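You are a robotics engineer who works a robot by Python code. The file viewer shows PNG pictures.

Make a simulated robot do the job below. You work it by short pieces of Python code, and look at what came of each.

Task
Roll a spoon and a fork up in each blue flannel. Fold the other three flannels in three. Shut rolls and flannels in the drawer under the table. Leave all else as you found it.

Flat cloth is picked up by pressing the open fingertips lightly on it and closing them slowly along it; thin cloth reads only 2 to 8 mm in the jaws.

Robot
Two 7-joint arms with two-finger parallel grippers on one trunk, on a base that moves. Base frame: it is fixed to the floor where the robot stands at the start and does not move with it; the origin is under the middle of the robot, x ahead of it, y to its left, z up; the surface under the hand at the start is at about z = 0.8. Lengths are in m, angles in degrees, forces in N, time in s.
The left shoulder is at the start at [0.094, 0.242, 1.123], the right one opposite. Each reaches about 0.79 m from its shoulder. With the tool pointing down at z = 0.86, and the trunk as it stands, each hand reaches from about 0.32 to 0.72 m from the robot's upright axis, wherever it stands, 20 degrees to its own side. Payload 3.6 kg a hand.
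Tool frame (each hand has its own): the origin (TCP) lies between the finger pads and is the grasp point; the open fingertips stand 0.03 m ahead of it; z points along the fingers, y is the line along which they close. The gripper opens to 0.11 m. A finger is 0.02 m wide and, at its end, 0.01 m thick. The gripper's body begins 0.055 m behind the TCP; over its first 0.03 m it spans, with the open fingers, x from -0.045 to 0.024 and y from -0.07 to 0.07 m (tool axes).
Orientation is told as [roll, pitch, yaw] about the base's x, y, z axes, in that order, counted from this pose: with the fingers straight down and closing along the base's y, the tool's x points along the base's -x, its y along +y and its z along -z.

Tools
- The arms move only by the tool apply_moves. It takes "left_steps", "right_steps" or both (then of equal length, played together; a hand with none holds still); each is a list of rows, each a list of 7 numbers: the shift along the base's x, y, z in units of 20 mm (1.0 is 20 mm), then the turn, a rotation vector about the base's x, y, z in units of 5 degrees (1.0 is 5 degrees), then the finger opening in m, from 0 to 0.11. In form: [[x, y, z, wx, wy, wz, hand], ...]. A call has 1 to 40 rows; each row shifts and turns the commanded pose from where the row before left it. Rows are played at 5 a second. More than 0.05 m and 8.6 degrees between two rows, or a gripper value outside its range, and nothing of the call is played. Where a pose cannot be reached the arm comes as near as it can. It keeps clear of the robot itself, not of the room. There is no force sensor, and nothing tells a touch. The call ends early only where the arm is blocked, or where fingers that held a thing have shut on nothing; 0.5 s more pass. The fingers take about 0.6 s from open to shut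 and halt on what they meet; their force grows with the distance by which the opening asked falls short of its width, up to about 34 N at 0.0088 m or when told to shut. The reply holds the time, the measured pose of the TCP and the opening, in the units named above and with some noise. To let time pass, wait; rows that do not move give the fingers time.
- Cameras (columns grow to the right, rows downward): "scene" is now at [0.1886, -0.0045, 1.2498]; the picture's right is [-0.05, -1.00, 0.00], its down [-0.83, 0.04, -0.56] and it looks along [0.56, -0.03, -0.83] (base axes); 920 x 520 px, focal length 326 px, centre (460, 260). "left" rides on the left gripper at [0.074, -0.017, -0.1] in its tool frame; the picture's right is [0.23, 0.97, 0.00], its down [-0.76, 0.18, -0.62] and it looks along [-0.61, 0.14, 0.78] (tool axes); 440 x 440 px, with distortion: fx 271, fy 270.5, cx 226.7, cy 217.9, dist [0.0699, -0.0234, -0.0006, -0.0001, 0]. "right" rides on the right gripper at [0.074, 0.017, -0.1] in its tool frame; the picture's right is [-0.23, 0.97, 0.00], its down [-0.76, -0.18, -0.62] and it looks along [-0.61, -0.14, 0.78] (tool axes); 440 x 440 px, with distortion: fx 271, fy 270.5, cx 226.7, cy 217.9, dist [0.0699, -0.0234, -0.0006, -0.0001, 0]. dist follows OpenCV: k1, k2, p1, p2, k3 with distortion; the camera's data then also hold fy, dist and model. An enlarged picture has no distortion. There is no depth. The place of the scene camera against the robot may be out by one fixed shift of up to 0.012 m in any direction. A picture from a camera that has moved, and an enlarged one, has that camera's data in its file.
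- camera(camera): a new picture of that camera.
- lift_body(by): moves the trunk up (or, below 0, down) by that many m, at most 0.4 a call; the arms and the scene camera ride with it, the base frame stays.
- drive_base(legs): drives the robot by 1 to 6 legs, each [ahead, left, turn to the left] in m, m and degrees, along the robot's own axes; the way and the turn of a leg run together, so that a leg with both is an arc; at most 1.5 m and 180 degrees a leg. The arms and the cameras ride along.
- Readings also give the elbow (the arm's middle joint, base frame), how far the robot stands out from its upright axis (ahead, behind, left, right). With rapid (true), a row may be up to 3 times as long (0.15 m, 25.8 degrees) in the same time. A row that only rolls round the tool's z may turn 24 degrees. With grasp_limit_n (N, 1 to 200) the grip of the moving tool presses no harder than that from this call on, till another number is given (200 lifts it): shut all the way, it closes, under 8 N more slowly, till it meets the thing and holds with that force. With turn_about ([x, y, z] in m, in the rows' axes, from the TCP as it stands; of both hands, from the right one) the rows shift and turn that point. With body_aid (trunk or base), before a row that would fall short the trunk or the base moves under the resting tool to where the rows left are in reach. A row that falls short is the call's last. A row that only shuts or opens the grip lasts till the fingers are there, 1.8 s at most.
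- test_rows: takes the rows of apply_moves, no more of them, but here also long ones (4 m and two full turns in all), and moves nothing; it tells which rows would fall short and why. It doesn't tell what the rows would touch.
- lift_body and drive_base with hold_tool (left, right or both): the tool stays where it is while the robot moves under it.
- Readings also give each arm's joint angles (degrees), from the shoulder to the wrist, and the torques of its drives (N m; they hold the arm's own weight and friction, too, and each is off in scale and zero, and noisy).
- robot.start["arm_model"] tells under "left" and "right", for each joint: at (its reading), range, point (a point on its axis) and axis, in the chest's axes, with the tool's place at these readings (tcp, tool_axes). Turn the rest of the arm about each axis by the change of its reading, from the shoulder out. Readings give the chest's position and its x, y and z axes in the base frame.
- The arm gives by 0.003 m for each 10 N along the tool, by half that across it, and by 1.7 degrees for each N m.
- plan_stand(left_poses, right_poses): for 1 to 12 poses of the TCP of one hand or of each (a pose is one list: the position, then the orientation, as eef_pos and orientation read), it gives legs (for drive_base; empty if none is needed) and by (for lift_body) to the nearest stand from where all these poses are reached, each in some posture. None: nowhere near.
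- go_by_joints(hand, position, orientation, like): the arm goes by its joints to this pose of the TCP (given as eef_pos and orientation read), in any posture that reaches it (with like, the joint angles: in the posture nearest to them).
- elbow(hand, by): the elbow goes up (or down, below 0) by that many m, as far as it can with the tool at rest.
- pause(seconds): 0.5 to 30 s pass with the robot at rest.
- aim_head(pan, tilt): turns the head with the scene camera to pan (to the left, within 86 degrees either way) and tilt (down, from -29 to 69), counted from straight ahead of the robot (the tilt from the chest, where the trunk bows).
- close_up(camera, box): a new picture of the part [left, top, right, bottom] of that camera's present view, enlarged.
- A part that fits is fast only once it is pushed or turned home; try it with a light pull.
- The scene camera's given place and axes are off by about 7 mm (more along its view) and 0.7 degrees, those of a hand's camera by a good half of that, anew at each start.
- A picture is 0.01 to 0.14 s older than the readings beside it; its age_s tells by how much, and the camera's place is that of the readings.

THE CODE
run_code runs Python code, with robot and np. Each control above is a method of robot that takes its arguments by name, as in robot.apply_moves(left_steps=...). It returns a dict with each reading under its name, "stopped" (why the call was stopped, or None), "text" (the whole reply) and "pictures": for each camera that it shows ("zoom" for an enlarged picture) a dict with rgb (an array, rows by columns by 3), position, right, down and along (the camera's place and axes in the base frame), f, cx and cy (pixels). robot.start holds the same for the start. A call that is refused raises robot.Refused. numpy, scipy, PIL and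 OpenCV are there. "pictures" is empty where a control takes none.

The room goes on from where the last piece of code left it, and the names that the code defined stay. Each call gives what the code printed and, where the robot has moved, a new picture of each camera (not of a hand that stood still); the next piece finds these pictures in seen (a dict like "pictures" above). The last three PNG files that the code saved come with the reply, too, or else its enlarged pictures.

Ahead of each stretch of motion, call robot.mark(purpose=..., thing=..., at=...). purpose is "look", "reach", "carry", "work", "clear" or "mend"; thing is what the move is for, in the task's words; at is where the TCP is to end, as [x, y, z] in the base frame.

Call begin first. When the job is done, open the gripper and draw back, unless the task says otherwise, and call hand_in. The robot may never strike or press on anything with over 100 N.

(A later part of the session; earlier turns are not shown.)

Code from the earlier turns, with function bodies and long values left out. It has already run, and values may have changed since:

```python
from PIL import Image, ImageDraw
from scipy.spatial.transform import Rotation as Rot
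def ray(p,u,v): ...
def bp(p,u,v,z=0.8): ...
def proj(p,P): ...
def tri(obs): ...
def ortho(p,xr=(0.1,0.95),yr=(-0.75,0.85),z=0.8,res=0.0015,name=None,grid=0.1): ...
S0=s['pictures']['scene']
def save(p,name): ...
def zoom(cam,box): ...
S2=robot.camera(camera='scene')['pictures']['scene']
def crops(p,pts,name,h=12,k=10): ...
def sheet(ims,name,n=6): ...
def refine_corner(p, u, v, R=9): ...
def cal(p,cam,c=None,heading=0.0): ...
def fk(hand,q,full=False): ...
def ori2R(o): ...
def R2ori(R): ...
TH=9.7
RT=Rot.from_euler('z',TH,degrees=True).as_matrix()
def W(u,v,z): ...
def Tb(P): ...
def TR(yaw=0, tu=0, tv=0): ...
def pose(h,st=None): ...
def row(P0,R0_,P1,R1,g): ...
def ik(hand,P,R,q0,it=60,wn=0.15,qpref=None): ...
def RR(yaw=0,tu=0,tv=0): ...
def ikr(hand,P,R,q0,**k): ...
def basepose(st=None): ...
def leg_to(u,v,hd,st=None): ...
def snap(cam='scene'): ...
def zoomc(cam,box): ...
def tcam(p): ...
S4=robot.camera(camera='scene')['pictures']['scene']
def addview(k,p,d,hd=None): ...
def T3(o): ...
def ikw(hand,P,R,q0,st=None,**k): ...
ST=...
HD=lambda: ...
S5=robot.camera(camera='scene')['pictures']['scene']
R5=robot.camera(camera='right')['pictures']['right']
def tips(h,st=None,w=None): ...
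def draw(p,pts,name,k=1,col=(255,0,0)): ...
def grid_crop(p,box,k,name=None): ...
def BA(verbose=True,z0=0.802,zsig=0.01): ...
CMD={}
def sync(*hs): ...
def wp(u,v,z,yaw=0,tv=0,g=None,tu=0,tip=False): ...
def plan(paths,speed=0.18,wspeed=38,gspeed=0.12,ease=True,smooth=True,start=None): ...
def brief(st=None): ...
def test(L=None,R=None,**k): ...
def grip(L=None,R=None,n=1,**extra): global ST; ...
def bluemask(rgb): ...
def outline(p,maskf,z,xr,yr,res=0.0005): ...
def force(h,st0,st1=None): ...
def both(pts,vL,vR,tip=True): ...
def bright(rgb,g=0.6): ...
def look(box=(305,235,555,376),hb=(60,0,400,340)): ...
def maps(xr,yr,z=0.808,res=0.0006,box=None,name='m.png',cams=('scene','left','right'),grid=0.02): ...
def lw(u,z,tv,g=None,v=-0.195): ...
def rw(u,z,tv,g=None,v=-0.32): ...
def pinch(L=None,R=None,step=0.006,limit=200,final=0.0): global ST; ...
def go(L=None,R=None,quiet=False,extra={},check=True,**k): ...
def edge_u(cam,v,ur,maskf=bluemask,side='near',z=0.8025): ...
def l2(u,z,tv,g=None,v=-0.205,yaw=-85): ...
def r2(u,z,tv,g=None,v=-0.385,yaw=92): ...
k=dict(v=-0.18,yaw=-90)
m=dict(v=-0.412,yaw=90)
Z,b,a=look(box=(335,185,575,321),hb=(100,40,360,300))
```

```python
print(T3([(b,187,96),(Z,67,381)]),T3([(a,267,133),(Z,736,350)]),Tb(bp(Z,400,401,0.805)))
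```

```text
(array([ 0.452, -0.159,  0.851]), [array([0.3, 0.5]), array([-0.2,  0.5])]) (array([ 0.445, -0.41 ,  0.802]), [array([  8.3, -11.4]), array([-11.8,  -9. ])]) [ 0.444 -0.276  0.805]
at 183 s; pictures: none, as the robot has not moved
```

```python
robot.mark(purpose='work',thing='roll',at=list(r2(0.385,0.813,25,**m)[0]))
pts=[(0.458,0.90,0),(0.435,0.875,6),(0.405,0.838,16),(0.382,0.814,25)]
go(L=[l2(u,z,t,**k) for u,z,t in pts],R=[r2(u,z,t,**m) for u,z,t in pts],speed=0.07)
Z,b,a=look(box=(335,250,585,391),hb=(80,20,360,300))
```

```text
t=185.2 stopped=None
 L tcp[0.3944, -0.1802, 0.8412] err[-0.3, -0.2, 0.0]mm 0.1deg w=0.0051 q=[78, 21, -79, 96, 137, -126, 30] tq=[14.57, -1.64, 6.28, 2.21, 0.47, -0.02, -0.19]
 R tcp[0.3937, -0.4117, 0.8417] err[-1.0, 0.3, 0.5]mm 0.2deg w=0.0069 q=[81, 40, -83, 105, 138, -122, 18] tq=[12.72, 0.52, 6.36, 2.11, 0.25, 0.07, 0.07]
at 185 s; pictures: scene, right, left, z1.png, z2.png
```

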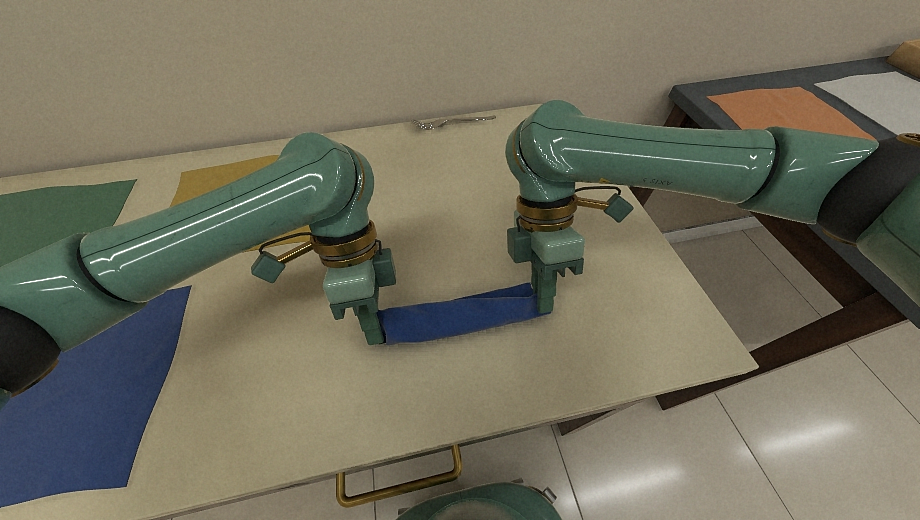

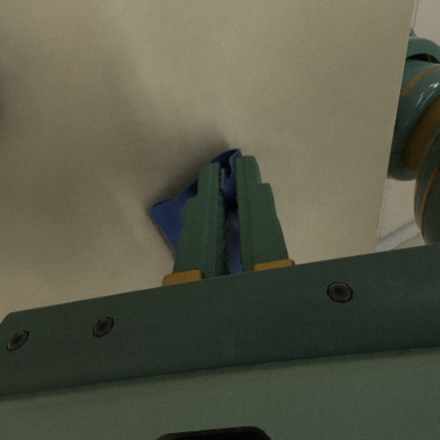

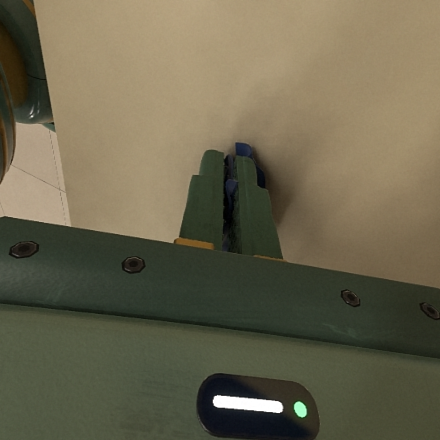

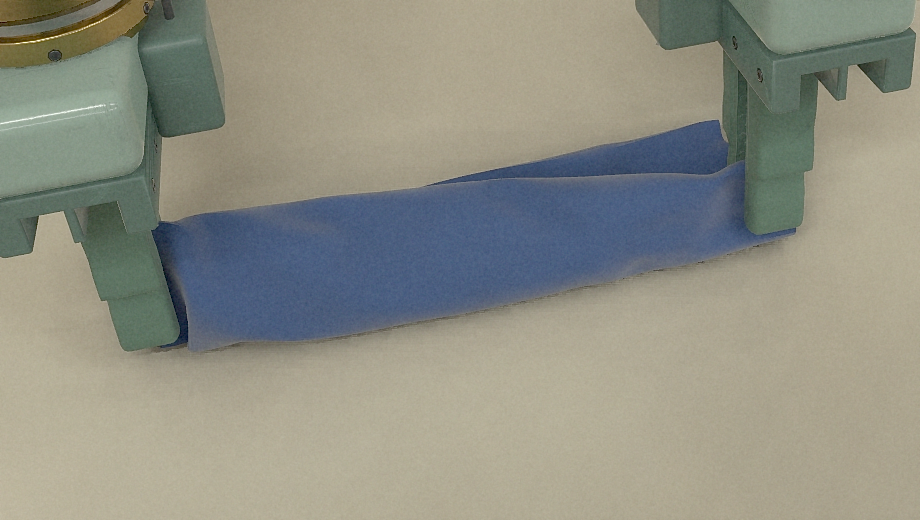

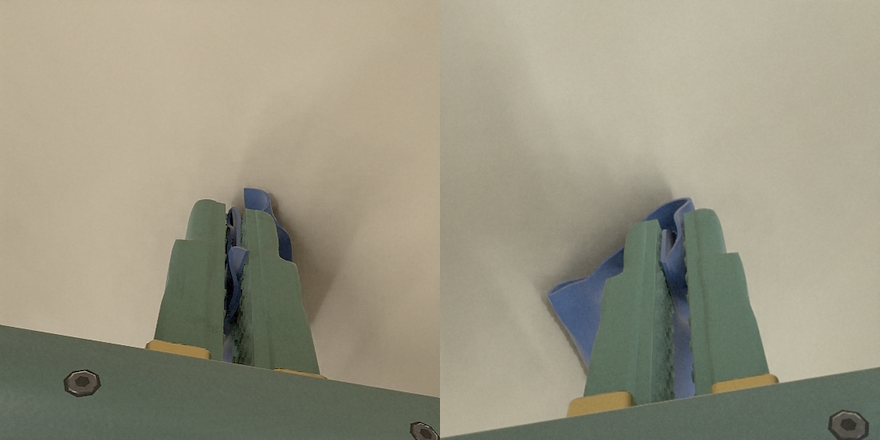

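```python
go(L=[l2(0.392,0.815,42,**k)],R=[r2(0.398,0.814,44,**m)],speed=0.03,quiet=True)
robot.mark(purpose='clear',thing='roll',at=list(r2(0.43,0.88,10,v=-0.44)[0]))
pL=[l2(0.396,0.82,40,0.022,**k),l2(0.405,0.825,36,0.028,v=-0.152,yaw=-90),l2(0.42,0.885,10,0.03,v=-0.14,yaw=-90)]
pR=[r2(0.402,0.819,42,0.024,**m),r2(0.41,0.824,38,0.028,v=-0.44,yaw=90),r2(0.44,0.885,10,0.03,v=-0.45,yaw=90)]
go(L=pL,R=pR,speed=[0.03,0.07,0.12],gspeed=0.06)
Z,b,a=look(box=(335,250,585,391),hb=(80,40,400,360))
maps((0.33,0.48),(-0.46,-0.13),res=0.0004,z=0.812,cams=('scene',))
```

```text
t=189.0 stopped=None
 L tcp[0.4254, -0.1397, 0.9143] err[0.2, 0.3, -0.2]mm 0.3deg w=0.0292 q=[87, 30, -76, 108, 135, -128, 34] tq=[14.46, -0.93, 6.78, 1.03, 0.24, -0.1, -0.2]
 R tcp[0.4444, -0.4495, 0.915] err[-0.8, 0.5, 0.5]mm 0.3deg w=0.0283 q=[89, 46, -77, 109, 136, -125, 16] tq=[12.39, 0.52, 6.3, 0.74, 0.21, -0.07, -0.03]
at 189 s; pictures: scene, right, left, z1.png, z2.png, m.png
```

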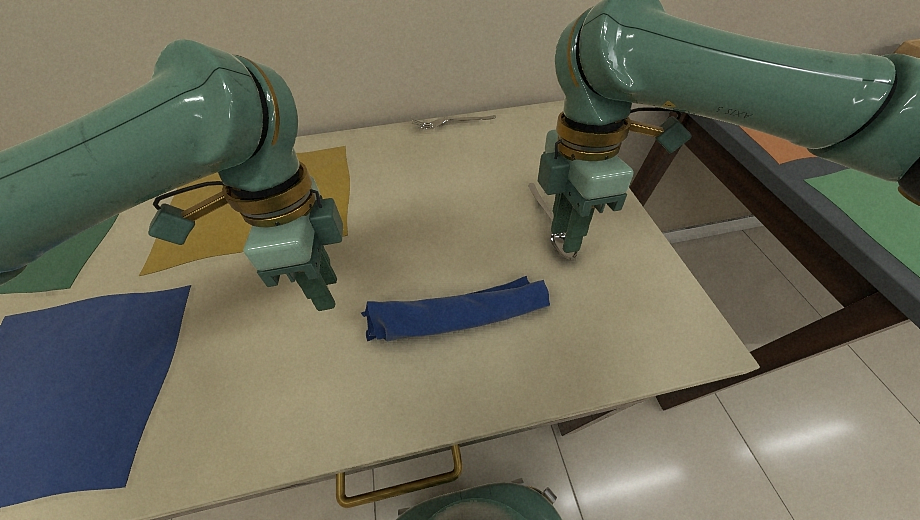

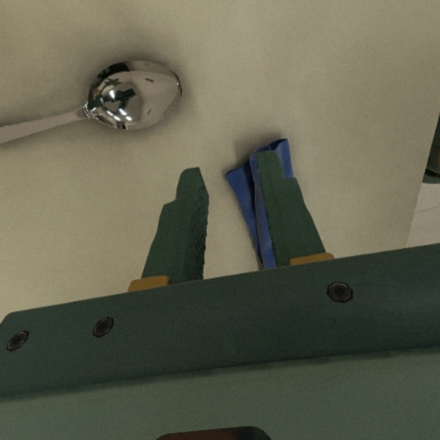

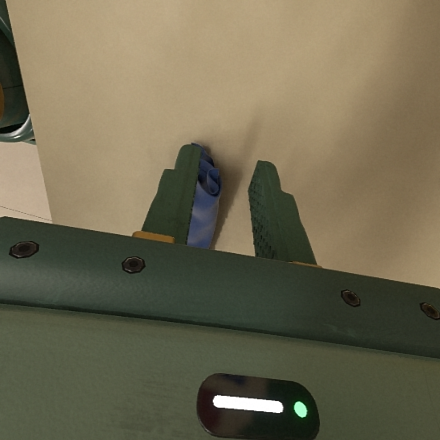

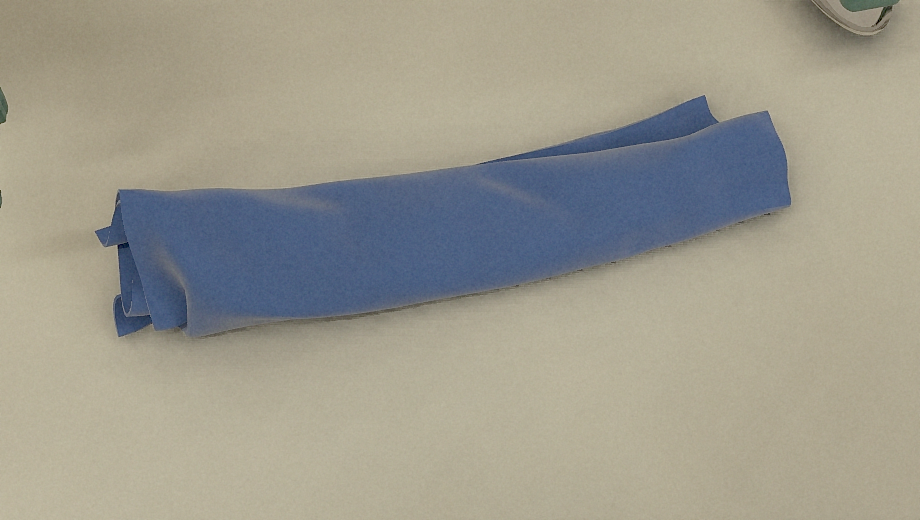

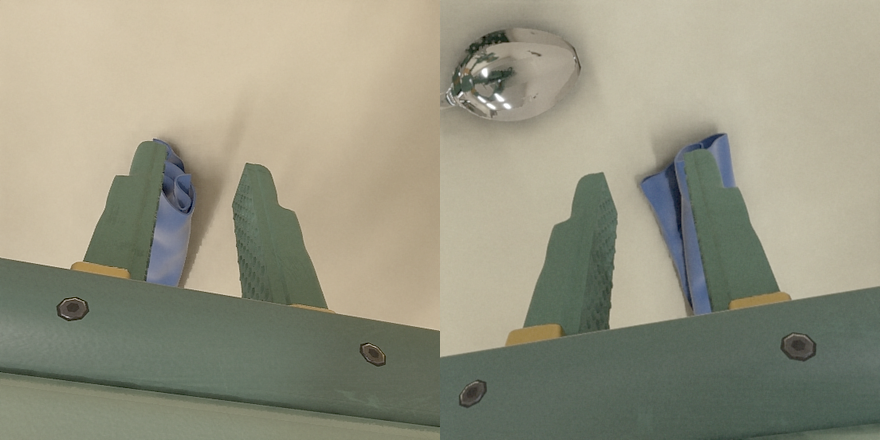

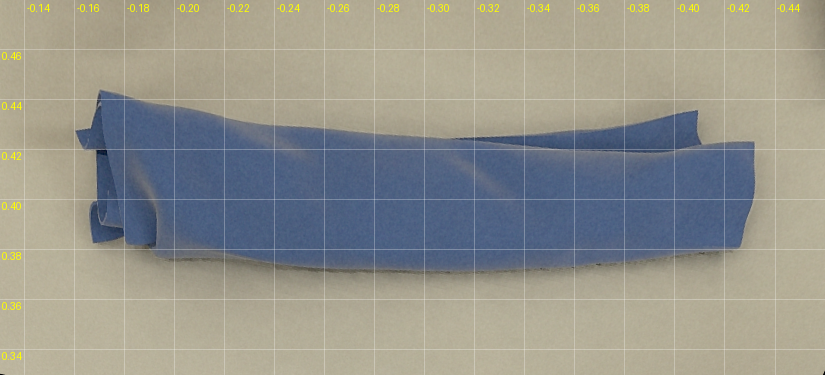

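```python
Zf1=zoomc('scene',[405,100,505,150]);save(Zf1,'z1.png')
Zw=zoomc('scene',[655,205,775,265]);Image.fromarray(bright(Zw['rgb'])).save('z2.png')
r5=cal(R5,'right');print('baseboard by hand cam',Tb(bp(r5,2,178,0)),Tb(bp(r5,95,154,0)))
c5=cal(S5,'scene',heading=9.6);print('by scene',Tb(bp(c5,672,243,0)),Tb(bp(c5,750,229,0)))
print('back edge',Tb(bp(c5,564,101,0.80)),Tb(bp(c5,340,131,0.80)))
rr=snap('right');print('spoon B neck',Tb(bp(rr,86,111,0.814)),'tip',Tb(bp(rr,183,88,0.818)),'handle',Tb(bp(rr,2,133,0.809)))
```

```text
baseboard by hand cam [ 0.925 -1.639  0.   ] [ 0.91  -1.212  0.   ]
by scene [ 0.914 -1.414  0.   ] [ 0.91  -1.824  0.   ]
back edge [ 0.897 -0.66   0.8  ] [ 0.898 -0.127  0.8  ]
spoon B neck [ 0.514 -0.486  0.814] tip [ 0.45  -0.483  0.818] handle [ 0.571 -0.486  0.809]
at 189 s; pictures: z1.png, z2.png
```

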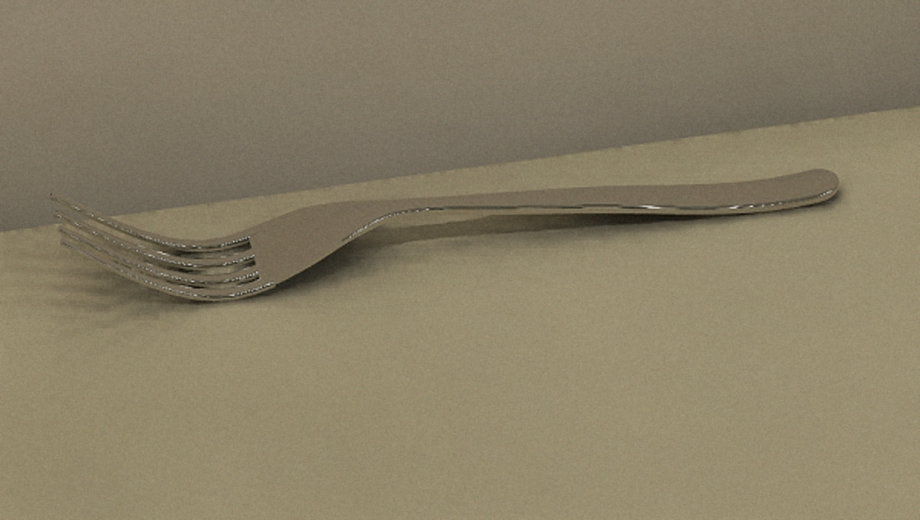

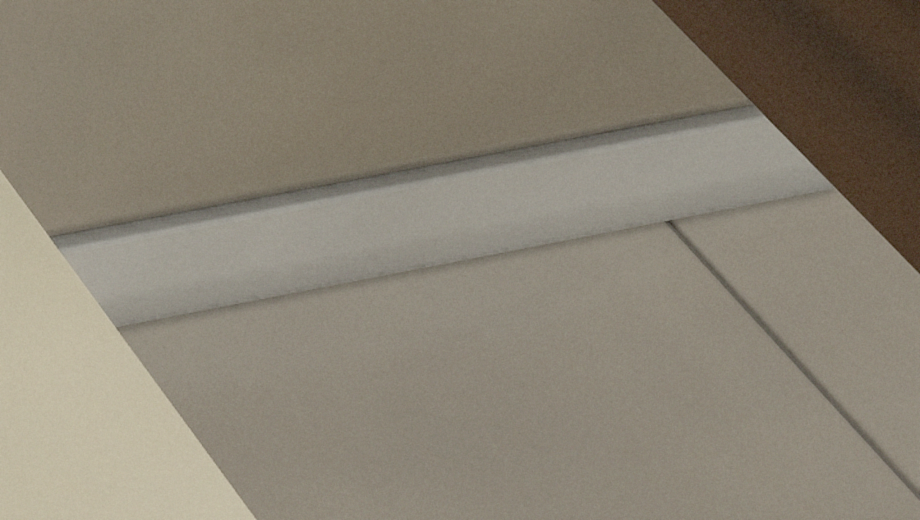

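```python
fn=Tb(bp(Zf1,385,208,0.812));fe=Tb(bp(Zf1,832,183,0.8045));print('fork',fn,fe,np.degrees(np.arctan2(fe[1]-fn[1],fe[0]-fn[0])))
robot.mark(purpose='reach',thing='spoon',at=list(wp(0.543,-0.486,0.8035,180,tip=True)[0]))
go(R=[wp(0.50,-0.475,0.875,140,3,tip=True),wp(0.543,-0.486,0.845,180,0,0.032,tip=True)],speed=0.12,wspeed=42)
rr=zoomc('right',[110,0,370,260]);Image.fromarray(bright(rr['rgb'])).save('z2.png')
Z=zoomc('scene',[505,170,625,275]);save(Z,'z1.png')
```

```text
fork [ 0.867 -0.367  0.812] [ 0.863 -0.479  0.804] -91.76282866119362
t=192.0 stopped=None
 L tcp[0.4252, -0.1397, 0.9141] err[0.0, 0.3, -0.4]mm 0.3deg w=0.0292 q=[87, 30, -76, 108, 135, -128, 34] tq=[13.93, -0.82, 6.91, 1.17, 0.14, -0.02, -0.15]
 R tcp[0.5426, -0.4863, 0.8752] err[-0.4, -0.3, 0.2]mm 0.3deg w=0.0313 q=[67, 34, -46, 90, 115, -141, -86] tq=[13.93, 1.64, 5.22, 3.18, 0.08, -0.12, -0.02]
at 192 s; pictures: scene, right, z2.png, z1.png
```

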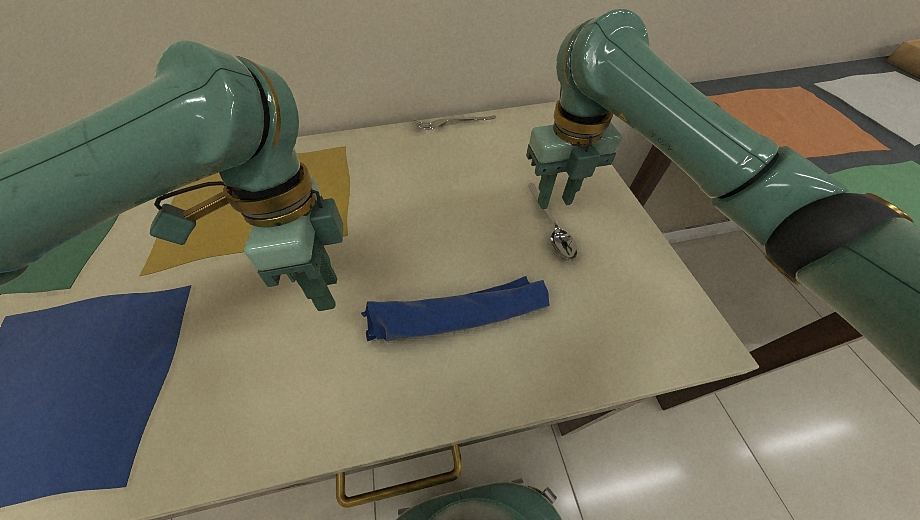

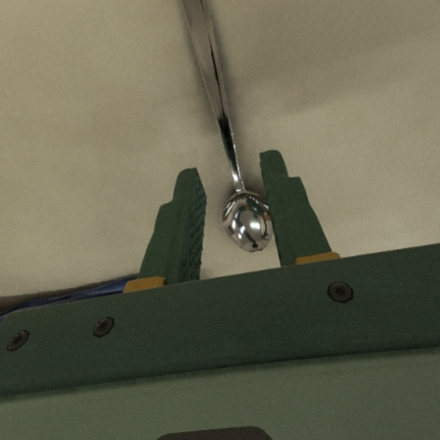

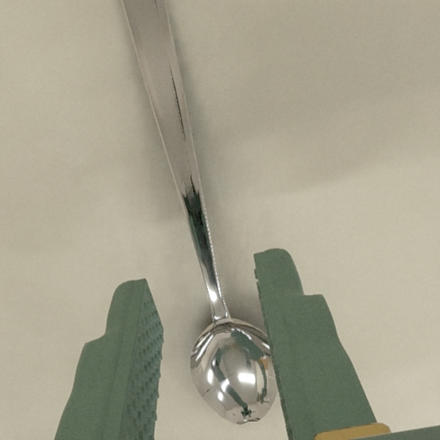

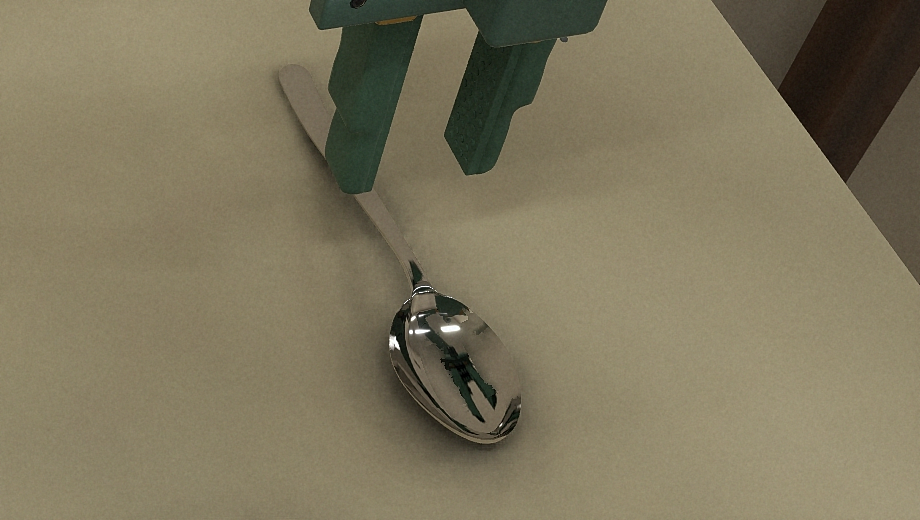

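```python
j,e=T3([(rr,221,320),(Z,423,290)]);h=Tb(bp(rr,146,0,0.806));print(j,e,h)
dirn=(j-h)[:2];dirn/=np.linalg.norm(dirn);g=j[:2]-0.029*dirn;yw=np.degrees(np.arctan2(dirn[1],dirn[0]))%360;print(g,yw)
go(R=[wp(g[0],g[1],0.8035,yw,tip=True)],speed=0.07,quiet=True)
grip(R=0.0,grasp_limit_n=200)
assert ST['right_grip_width']>0.003
robot.mark(purpose='carry',thing='spoon',at=list(wp(0.45,-0.47,0.91,110,tip=True)[0]))
go(R=[wp(g[0]-0.005,g[1],0.85,yw-5,tip=True),wp(0.45,-0.47,0.91,110,tip=True)],L=[l2(0.425,-0.0+0.89,8,v=-0.135,yaw=-88),wp(0.45,-0.07,0.92,-50,tip=True)],speed=[0.1,0.15],wspeed=42)
def virt(P,R,stand):
    # pose for the present stand that equals (P,R) seen from another stand (u,v,heading)
    u0,v0,h0=basepose();Q=Rot.from_euler('z',h0-stand[2],degrees=True).as_matrix()
    return W(u0,v0,0)+Q@(P-W(stand[0],stand[1],0)),Q@R
def vtest(stand,L=None,R=None):
    a={}
    for h,p in(('left',L),('right',R)):
        if p:
            P0,R0_,g=CMD[h];rows=[]
            for P,Rm,gg in p:
                P,Rm=virt(P,Rm,stand);rows.append([float(t) for t in row(P0,R0_,P,Rm,g)]);P0,R0_=P,Rm
            a[h+'_steps']=rows
    print(stand,robot.test_rows(**a)['text'])
for stand in[(0.0,-0.38,-55),(0.02,-0.38,-55),(0.02,-0.40,-65)]:
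    vtest(stand,L=[wp(0.84,-0.39,0.87,-92,-12,tip=True),wp(0.866,-0.388,0.805,-92,-12,tip=True)])
```

```text
[ 0.511 -0.488  0.815] [array([1.5, 0.4]), array([-1.9, -0.1])] [ 0.614 -0.488  0.806]
[ 0.54  -0.488] 179.96644736795207
t=194.0 stopped=None
 L tcp[0.4253, -0.1396, 0.914] err[0.0, 0.4, -0.5]mm 0.3deg w=0.0292 q=[87, 30, -76, 108, 135, -128, 34] tq=[14.02, -0.72, 7.0, 1.2, 0.16, -0.04, -0.14]
 R tcp[0.5396, -0.4869, 0.8334] err[-0.8, 0.8, -0.1]mm 0.4deg w=0.0057 q=[60, 33, -43, 89, 106, -136, -92] tq=[13.58, 2.5, 5.68, 3.87, -0.06, -0.04, -0.04]
t=197.0 stopped=None
 L tcp[0.4501, -0.07, 0.9498] err[0.1, -0.0, -0.2]mm 0.1deg w=0.0292 q=[95, 43, -78, 115, 130, -122, 64] tq=[13.83, -0.7, 6.86, 0.35, 0.05, -0.16, -0.19]
 R tcp[0.4492, -0.4697, 0.9404] err[-0.8, 0.3, 0.4]mm 0.1deg w=0.0057 q=[86, 51, -69, 116, 130, -127, -2] tq=[12.09, 0.87, 6.43, 0.84, -0.01, -0.01, 0.05]
(0.0, -0.38, -55) every row is in reach
(0.02, -0.38, -55) every row is in reach
(0.02, -0.4, -65) every row is in reach
at 197 s; pictures: scene, right, left
```

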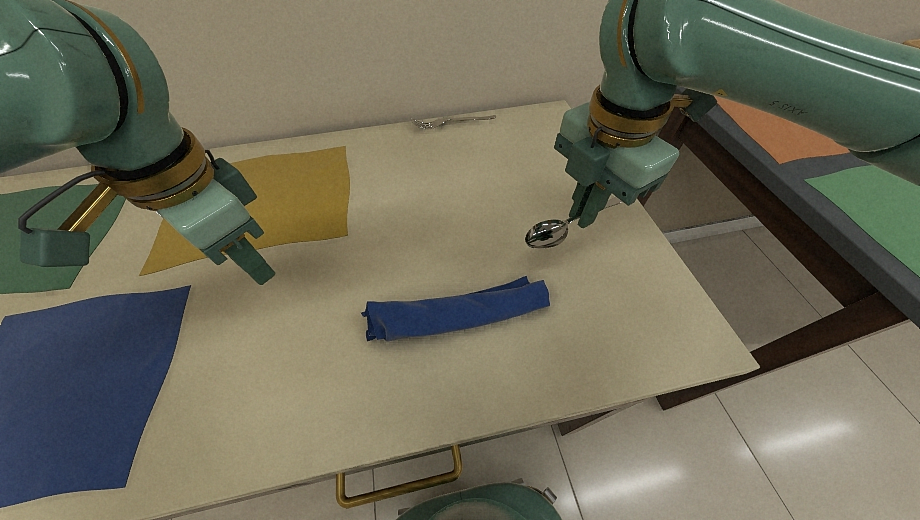

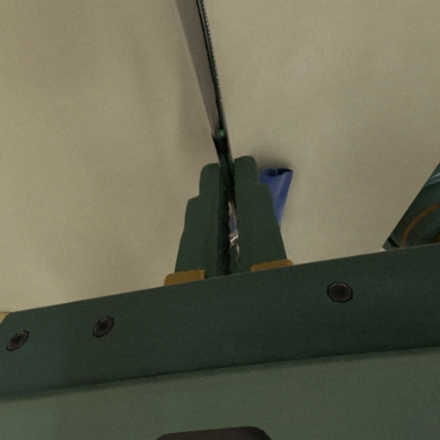

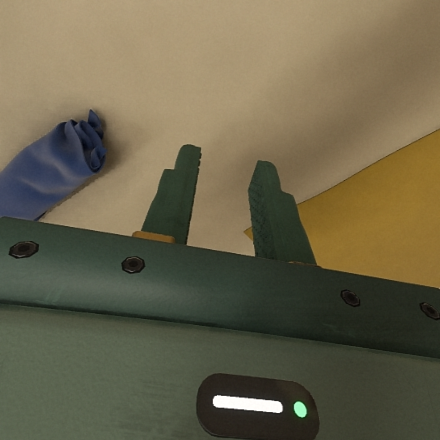

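```python
c0=cal(S0,'scene',heading=0.2);c2=cal(S2,'scene',heading=0.2);c4=cal(S4,'scene',heading=9.6)
print('side table far corner',T3([(c0,748,74),(c4,674,85)]))
z=T3([(c0,748,74),(c4,674,85)])[0][2];print('near corner',Tb(bp(c2,752,192,z)))
print('feet',Tb(bp(c4,561,434,0)),Tb(bp(c4,664,409,0)))
print(leg_to(0.0,-0.38,-55))
```

```text
side table far corner (array([ 0.9  , -0.955,  0.799]), [array([ 0.1, -0.4]), array([-0.1,  0.3])])
near corner [ 0.24  -0.928  0.799]
feet [ 0.27  -0.603  0.   ] [ 0.269 -0.98   0.   ]
[0.0812708023169047, -0.12479774858860385, -54.9]
at 197 s; pictures: none, as the robot has not moved
```

```python
def drive(u,v,hd,hold=None):
    global ST
    b0=np.array(ST['robot x, y, heading'])
    kw={'hold_tool':hold} if hold else {}
    ST=robot.drive_base(legs=[leg_to(u,v,hd)],**kw)
    sync(*[h for h in('left','right') if hold not in(h,'both')])
    print('stopped',ST['stopped'],'base',np.round(basepose(),4))
robot.mark(purpose='reach',thing='fork',at=list(wp(0.866,-0.388,0.805,-92,-12,tip=True)[0]))
drive(0.0,-0.38,-55)
ST=robot.aim_head(pan=35,tilt=48)
go(L=[wp(0.62,-0.52,0.91,-98,-6,tip=True),wp(0.80,-0.40,0.875,-92,-14,0.026,tip=True),wp(0.845,-0.388,0.85,-92,-14,tip=True)],speed=[0.2,0.2,0.1])
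```

```text
stopped None base [  0.005  -0.387 -55.3  ]
t=205.8 stopped=None
 L tcp[0.8379, -0.3883, 0.8791] err[0.2, -0.3, -0.0]mm 0.1deg w=0.026 q=[75, 77, -66, 62, 103, -89, -25] tq=[9.13, 6.28, 6.25, 0.25, -0.25, 0.01, -0.19]
 R tcp[0.0782, -0.8924, 0.9403] err[0.5, 0.0, -0.1]mm 0.0deg w=0.0057 q=[86, 51, -69, 116, 130, -127, -2] tq=[11.54, 1.15, 6.61, 0.88, -0.02, -0.04, 0.0]
at 206 s; pictures: scene, right, left
```

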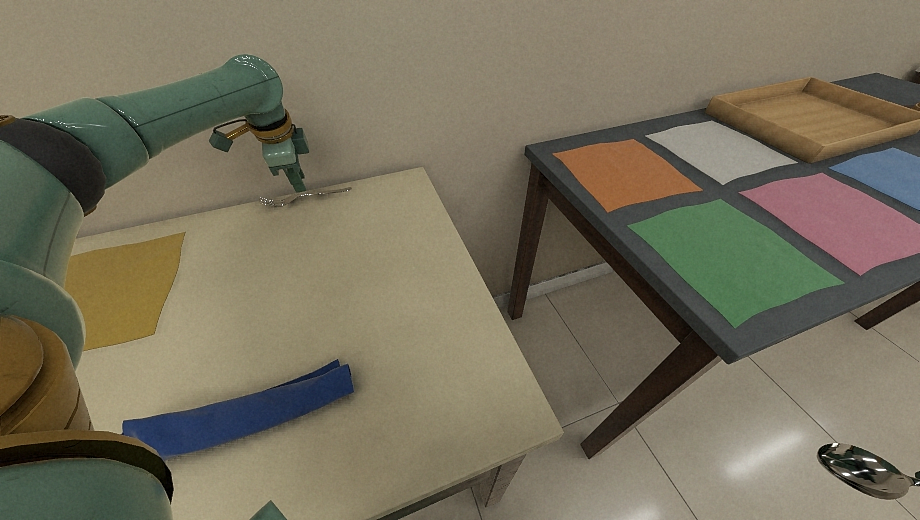

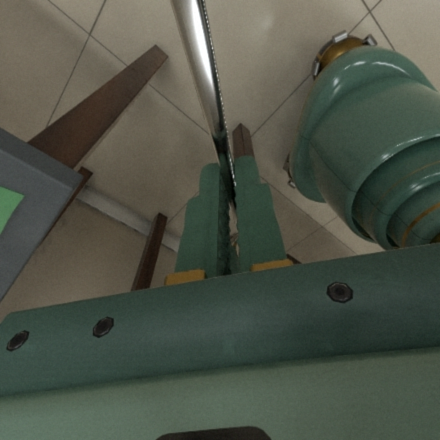

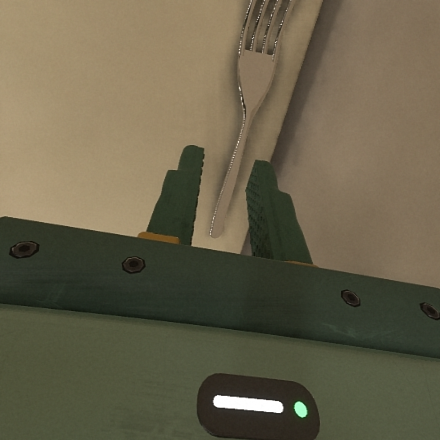

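```python
ll=zoomc('left',[140,40,340,240]);Image.fromarray(bright(ll['rgb'])).resize((880,880),Image.BICUBIC).save('z2.png')
Z=zoomc('scene',[245,160,365,228]);save(Z,'z1.png')
```

```text
at 206 s; pictures: z2.png, z1.png
```

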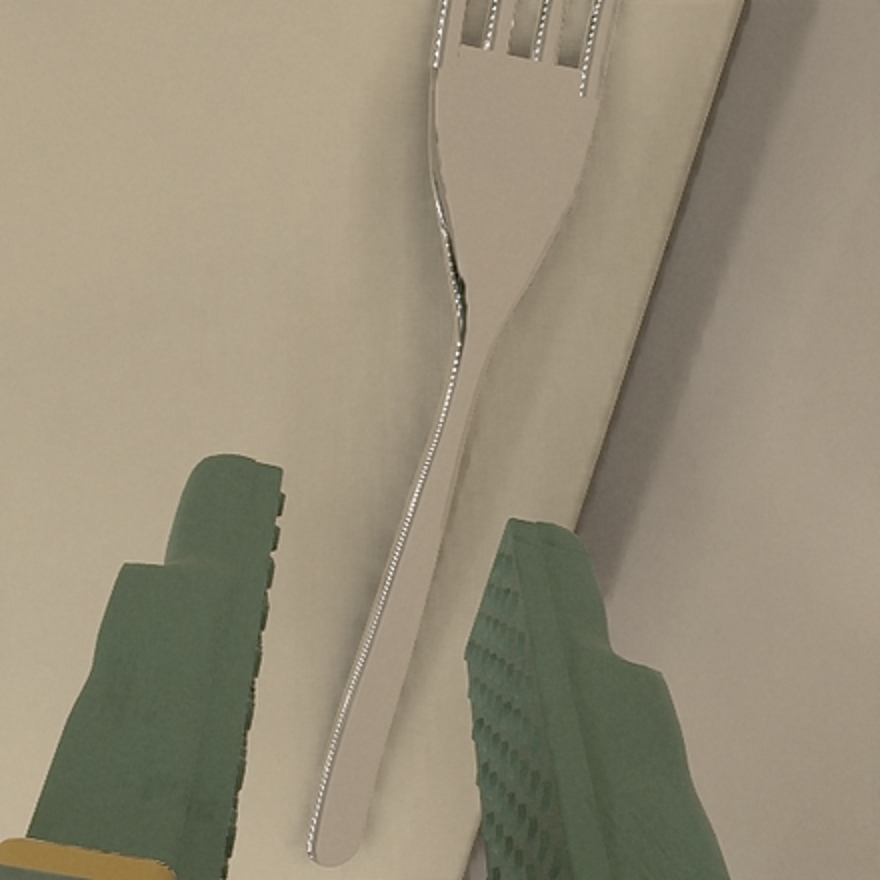

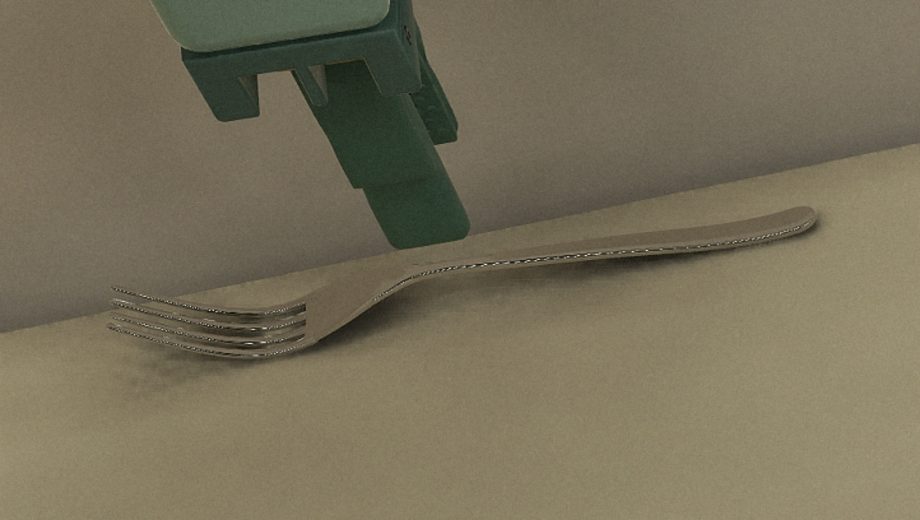

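```python
E,e1=T3([(ll,337/2,865/2),(Z,815,213)]);N,e2=T3([(ll,476/2,345/2),(Z,412,266)]);Rt,e3=T3([(ll,520/2,57/2),(Z,306,318)]);print(E,e1,N,e2,Rt,e3)
print('edge',Tb(bp(ll,660/2,255/2,0.80)))
n=np.cross(ray(Z,412,266),ray(Z,600,246))
for uv in[(476,345),(455,440),(430,530)]:
    d=ray(ll,uv[0]/2,uv[1]/2);t=(Z['position']-ll['position'])@n/(d@n);print(Tb(ll['position']+t*d))
```

```text
[ 0.866 -0.488  0.799] [array([-3.6, -5.9]), array([ 2.8, -9. ])] [ 0.865 -0.373  0.809] [array([-3.1, -8.7]), array([ 5.6, -6.8])] [ 0.867 -0.339  0.797] [array([-1.4, -7.5]), array([ 5.2, -3.9])]
edge [ 0.896 -0.362  0.8  ]
[ 0.869 -0.378  0.804]
[ 0.87  -0.394  0.801]
[ 0.871 -0.412  0.798]
at 206 s; pictures: none, as the robot has not moved
```

```python
for zt in(0.795,0.80): print(zt,Tb(bp(ll,337/2,865/2,zt+0.004)),Tb(bp(ll,476/2,345/2,zt+0.012)),Tb(bp(ll,520/2,57/2,zt+0.004)))
go(L=[wp(0.861,-0.39,0.83,-91,-12,tip=True),wp(0.864,-0.39,0.815,-91,-11,tip=True)],speed=0.05)
l3=zoomc('left',[140,0,380,240]);Image.fromarray(bright(l3['rgb'])).resize((880,880),Image.BICUBIC).save('z2.png')
```

```text
0.795 [ 0.868 -0.492  0.799] [ 0.867 -0.377  0.807] [ 0.867 -0.34   0.799]
0.8 [ 0.866 -0.487  0.804] [ 0.865 -0.375  0.812] [ 0.865 -0.34   0.804]
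t=207.4 stopped=None
 L tcp[0.8588, -0.3902, 0.8442] err[0.6, -0.2, -0.2]mm 0.1deg w=0.026 q=[75, 68, -65, 44, 103, -88, -34] tq=[11.31, 6.84, 4.68, 0.9, -0.2, 0.02, -0.11]
 R tcp[0.0781, -0.8924, 0.9404] err[0.4, 0.0, 0.0]mm 0.0deg w=0.0057 q=[86, 51, -69, 116, 130, -127, -2] tq=[11.7, 0.83, 6.64, 0.69, -0.04, -0.01, 0.03]
at 207 s; pictures: scene, left, z2.png
```

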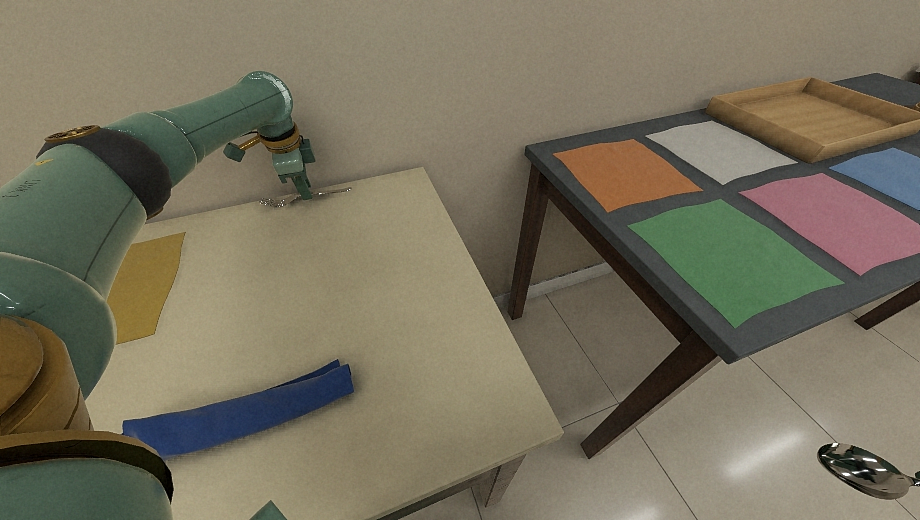

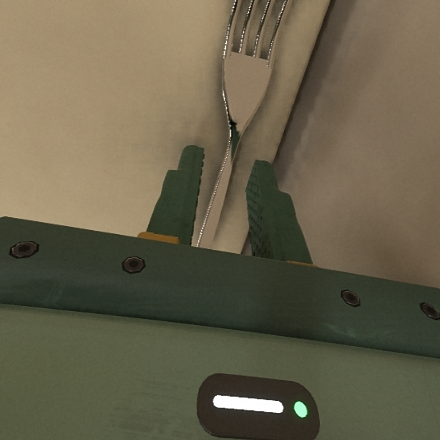

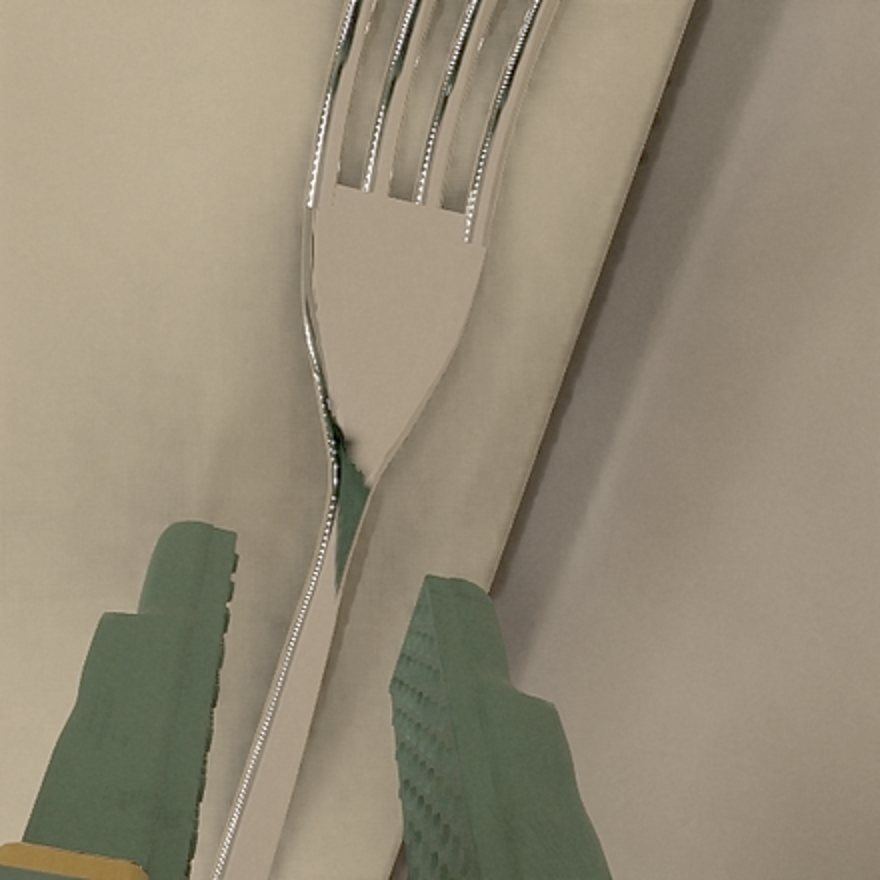

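```python
Rt,e=T3([(ll,520/2,57/2),(l3,403/2,198/2)]);N,e2=T3([(ll,476/2,345/2),(l3,349/2,505/2)]);print(Rt,e,N,e2)
print(Tb(bp(l3,300/2,700/2,0.809)))
```

```text
[ 0.866 -0.34   0.8  ] [array([ 0.1, -0.9]), array([-0.2,  1.1])] [ 0.863 -0.373  0.819] [array([0.7, 1.2]), array([-0.8, -1.2])]
[ 0.866 -0.412  0.809]
at 207 s; pictures: none, as the robot has not moved
```

```python
go(L=[wp(0.8655,-0.392,0.8038,-90.5,-10,tip=True)],speed=0.04)
grip(L=0.0)
assert ST['left_grip_width']>0.003
robot.mark(purpose='carry',thing='spoon and fork',at=list(wp(0.44,0.24,0.82,-90,tip=True)[0]))
go(L=[wp(0.855,-0.392,0.84,-91,-10,tip=True),wp(0.68,-0.49,0.90,-110,-4,tip=True),wp(0.47,-0.62,0.91,-135,0,tip=True)],speed=[0.08,0.2,0.2])
```

```text
t=208.6 stopped=None
 L tcp[0.8608, -0.3923, 0.8328] err[0.5, -0.3, -0.5]mm 0.2deg w=0.026 q=[75, 65, -64, 39, 103, -87, -37] tq=[11.66, 6.63, 4.48, 0.5, -0.21, 0.02, -0.19]
 R tcp[0.0781, -0.8924, 0.9404] err[0.4, 0.0, 0.0]mm 0.0deg w=0.0057 q=[86, 51, -69, 116, 130, -127, -2] tq=[11.64, 1.43, 6.72, 0.85, -0.04, 0.01, 0.01]
t=209.9 stopped=None
 L tcp[0.8609, -0.3924, 0.8332] err[0.6, -0.4, -0.1]mm 0.1deg w=0.0071 q=[75, 65, -64, 39, 103, -87, -37] tq=[11.37, 6.34, 4.32, 0.88, -0.1, -0.04, -0.13]
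 R tcp[0.0782, -0.8924, 0.9403] err[0.5, 0.0, -0.1]mm 0.0deg w=0.0057 q=[86, 51, -69, 116, 130, -127, -2] tq=[11.69, 1.07, 6.56, 0.64, -0.03, -0.04, 0.04]
t=214.0 stopped=None
 L tcp[0.4709, -0.6197, 0.9395] err[0.9, 0.3, -0.5]mm 0.1deg w=0.0074 q=[90, 55, -73, 116, 129, -123, 23] tq=[12.09, 1.04, 7.08, 0.67, -0.06, -0.05, -0.18]
 R tcp[0.0781, -0.8924, 0.9403] err[0.4, 0.0, -0.1]mm 0.0deg w=0.0057 q=[86, 51, -69, 116, 130, -127, -2] tq=[11.95, 0.99, 6.44, 0.63, -0.01, -0.03, 0.03]
at 214 s; pictures: scene, left
```

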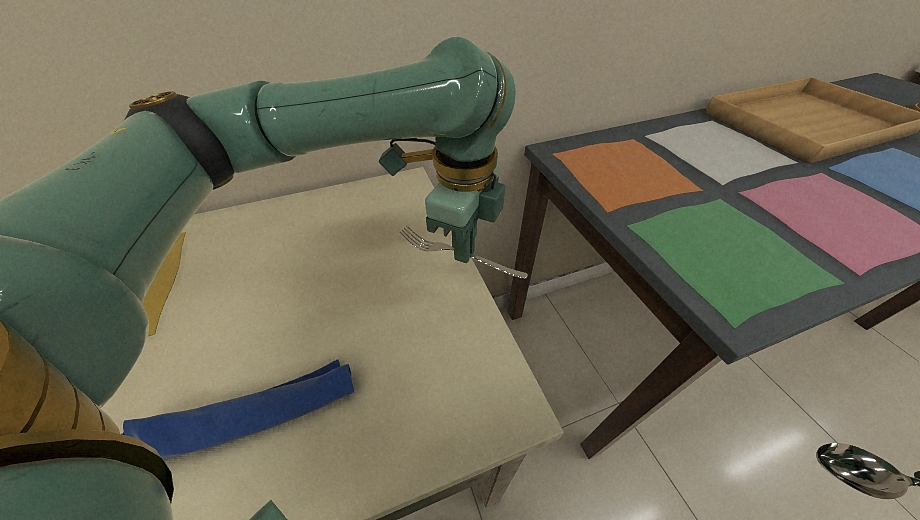

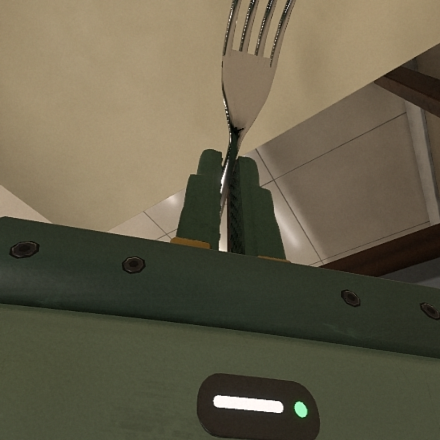

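```python
def drive_via(stands):
    global ST
    st=dict(ST);legs=[]
    for u,v,hd in stands:
        legs.append(leg_to(u,v,hd,st));p=W(u,v,0);st['robot x, y, heading']=[p[0],p[1],hd+TH]
    ST=robot.drive_base(legs=legs);sync('left','right');print('stopped',ST['stopped'],'base',np.round(basepose(),4))
drive_via([(-0.06,-0.12,-30),(-0.10,0.231,0)])
ST=robot.aim_head(pan=0,tilt=56)
maps((0.22,0.62),(0.02,0.46),res=0.0006,z=0.8025,cams=('scene',))
```

```text
stopped None base [-0.1    0.239  0.7  ]
at 220 s; pictures: scene, right, left, m.png
```

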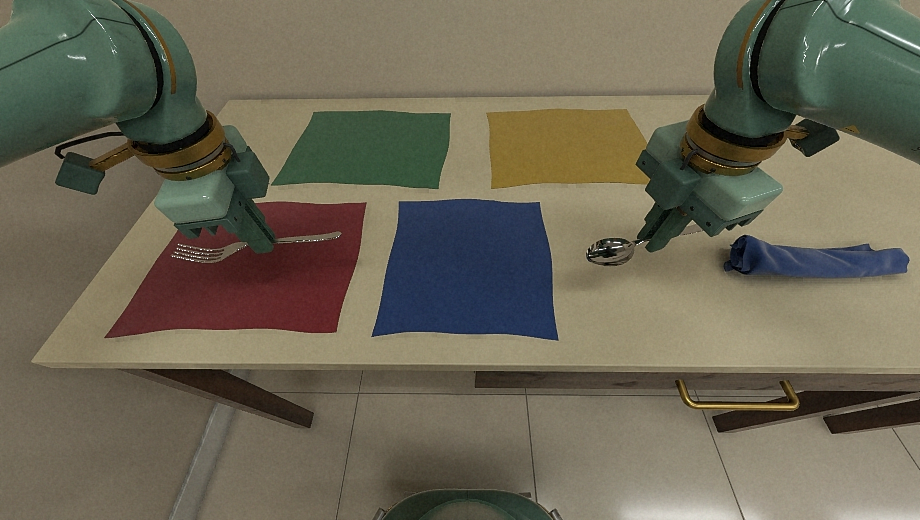

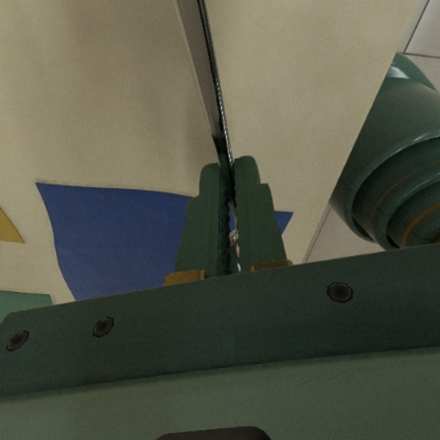

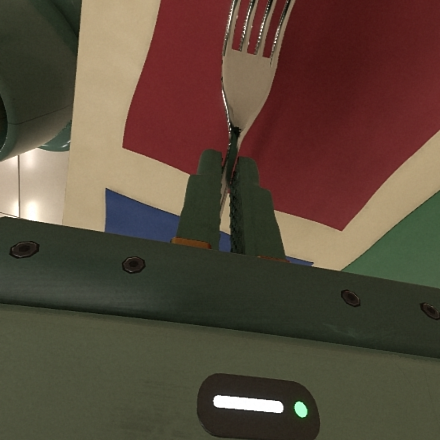

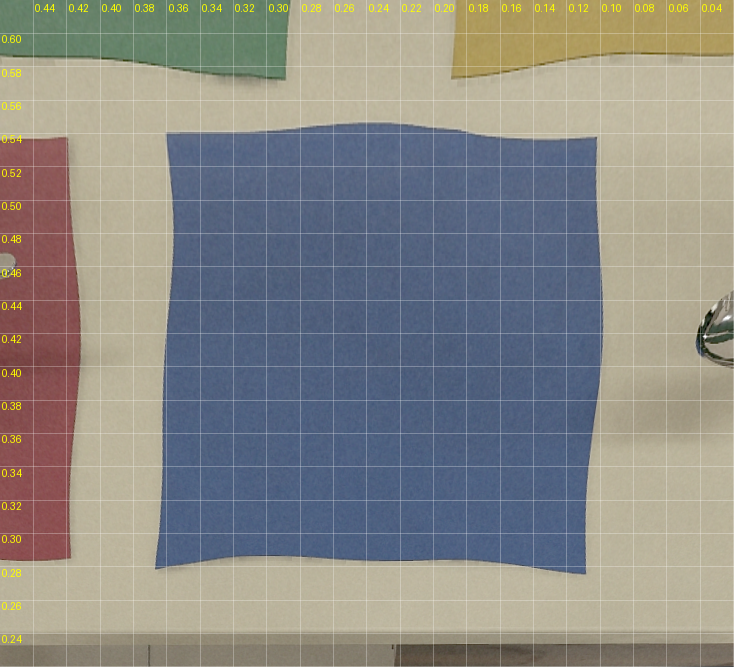

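```python
brief()
```

```text
t=220.1 stopped=None
 L tcp[0.3583, 0.4889, 0.9397] err[0.3, -0.7, 0.0]mm 0.1deg w=0.0074 q=[90, 55, -73, 116, 129, -123, 23] tq=[12.33, 0.59, 6.95, 0.7, -0.01, -0.12, -0.17]
 R tcp[0.3624, 0.0106, 0.9404] err[0.4, -0.7, -0.2]mm 0.0deg w=0.0057 q=[86, 51, -69, 116, 130, -127, -2] tq=[11.68, 1.17, 6.63, 0.73, -0.04, -0.02, 0.02]
at 220 s; pictures: none, as the robot has not moved
```

```python
p=snap(); Image.fromarray(bright(p['rgb'])).save('s.png')
a=snap('right');b=snap('left');Image.fromarray(bright(np.hstack([b['rgb'],a['rgb']]))).save('h.png')
```

```text
at 220 s; pictures: s.png, h.png
```

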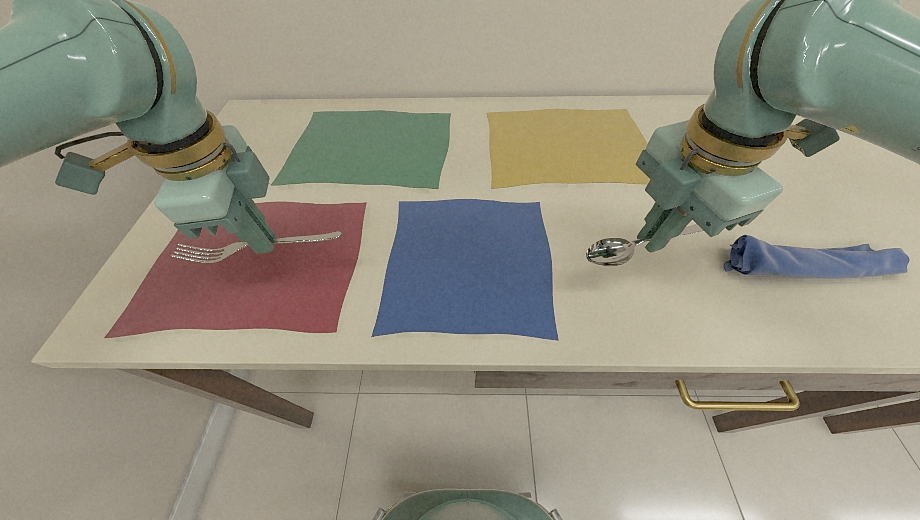

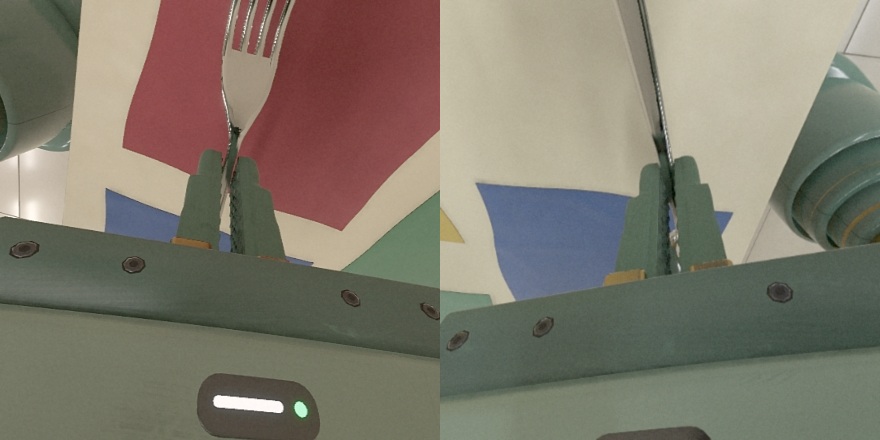

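```python
Zf=zoomc('scene',(160,180,360,293));Image.fromarray(bright(Zf['rgb'])).save('z1.png')
Zs=zoomc('scene',(560,190,740,292));Image.fromarray(bright(Zs['rgb'])).save('z2.png')
print(Zf['rgb'].shape)
for h in('left','right'):
    P,R=pose(h);print(h,np.round(Tb(P),4),np.round(RT.T@R,3).tolist())
```

```text
(520, 920, 3)
left [0.358 0.489 0.94 ] [[-0.187, 0.982, -0.0], [0.982, 0.187, 0.002], [0.002, 0.0, -1.0]]
right [0.362 0.011 0.94 ] [[0.355, -0.935, 0.002], [-0.935, -0.355, 0.001], [-0.0, -0.002, -1.0]]
at 220 s; pictures: z1.png, z2.png
```

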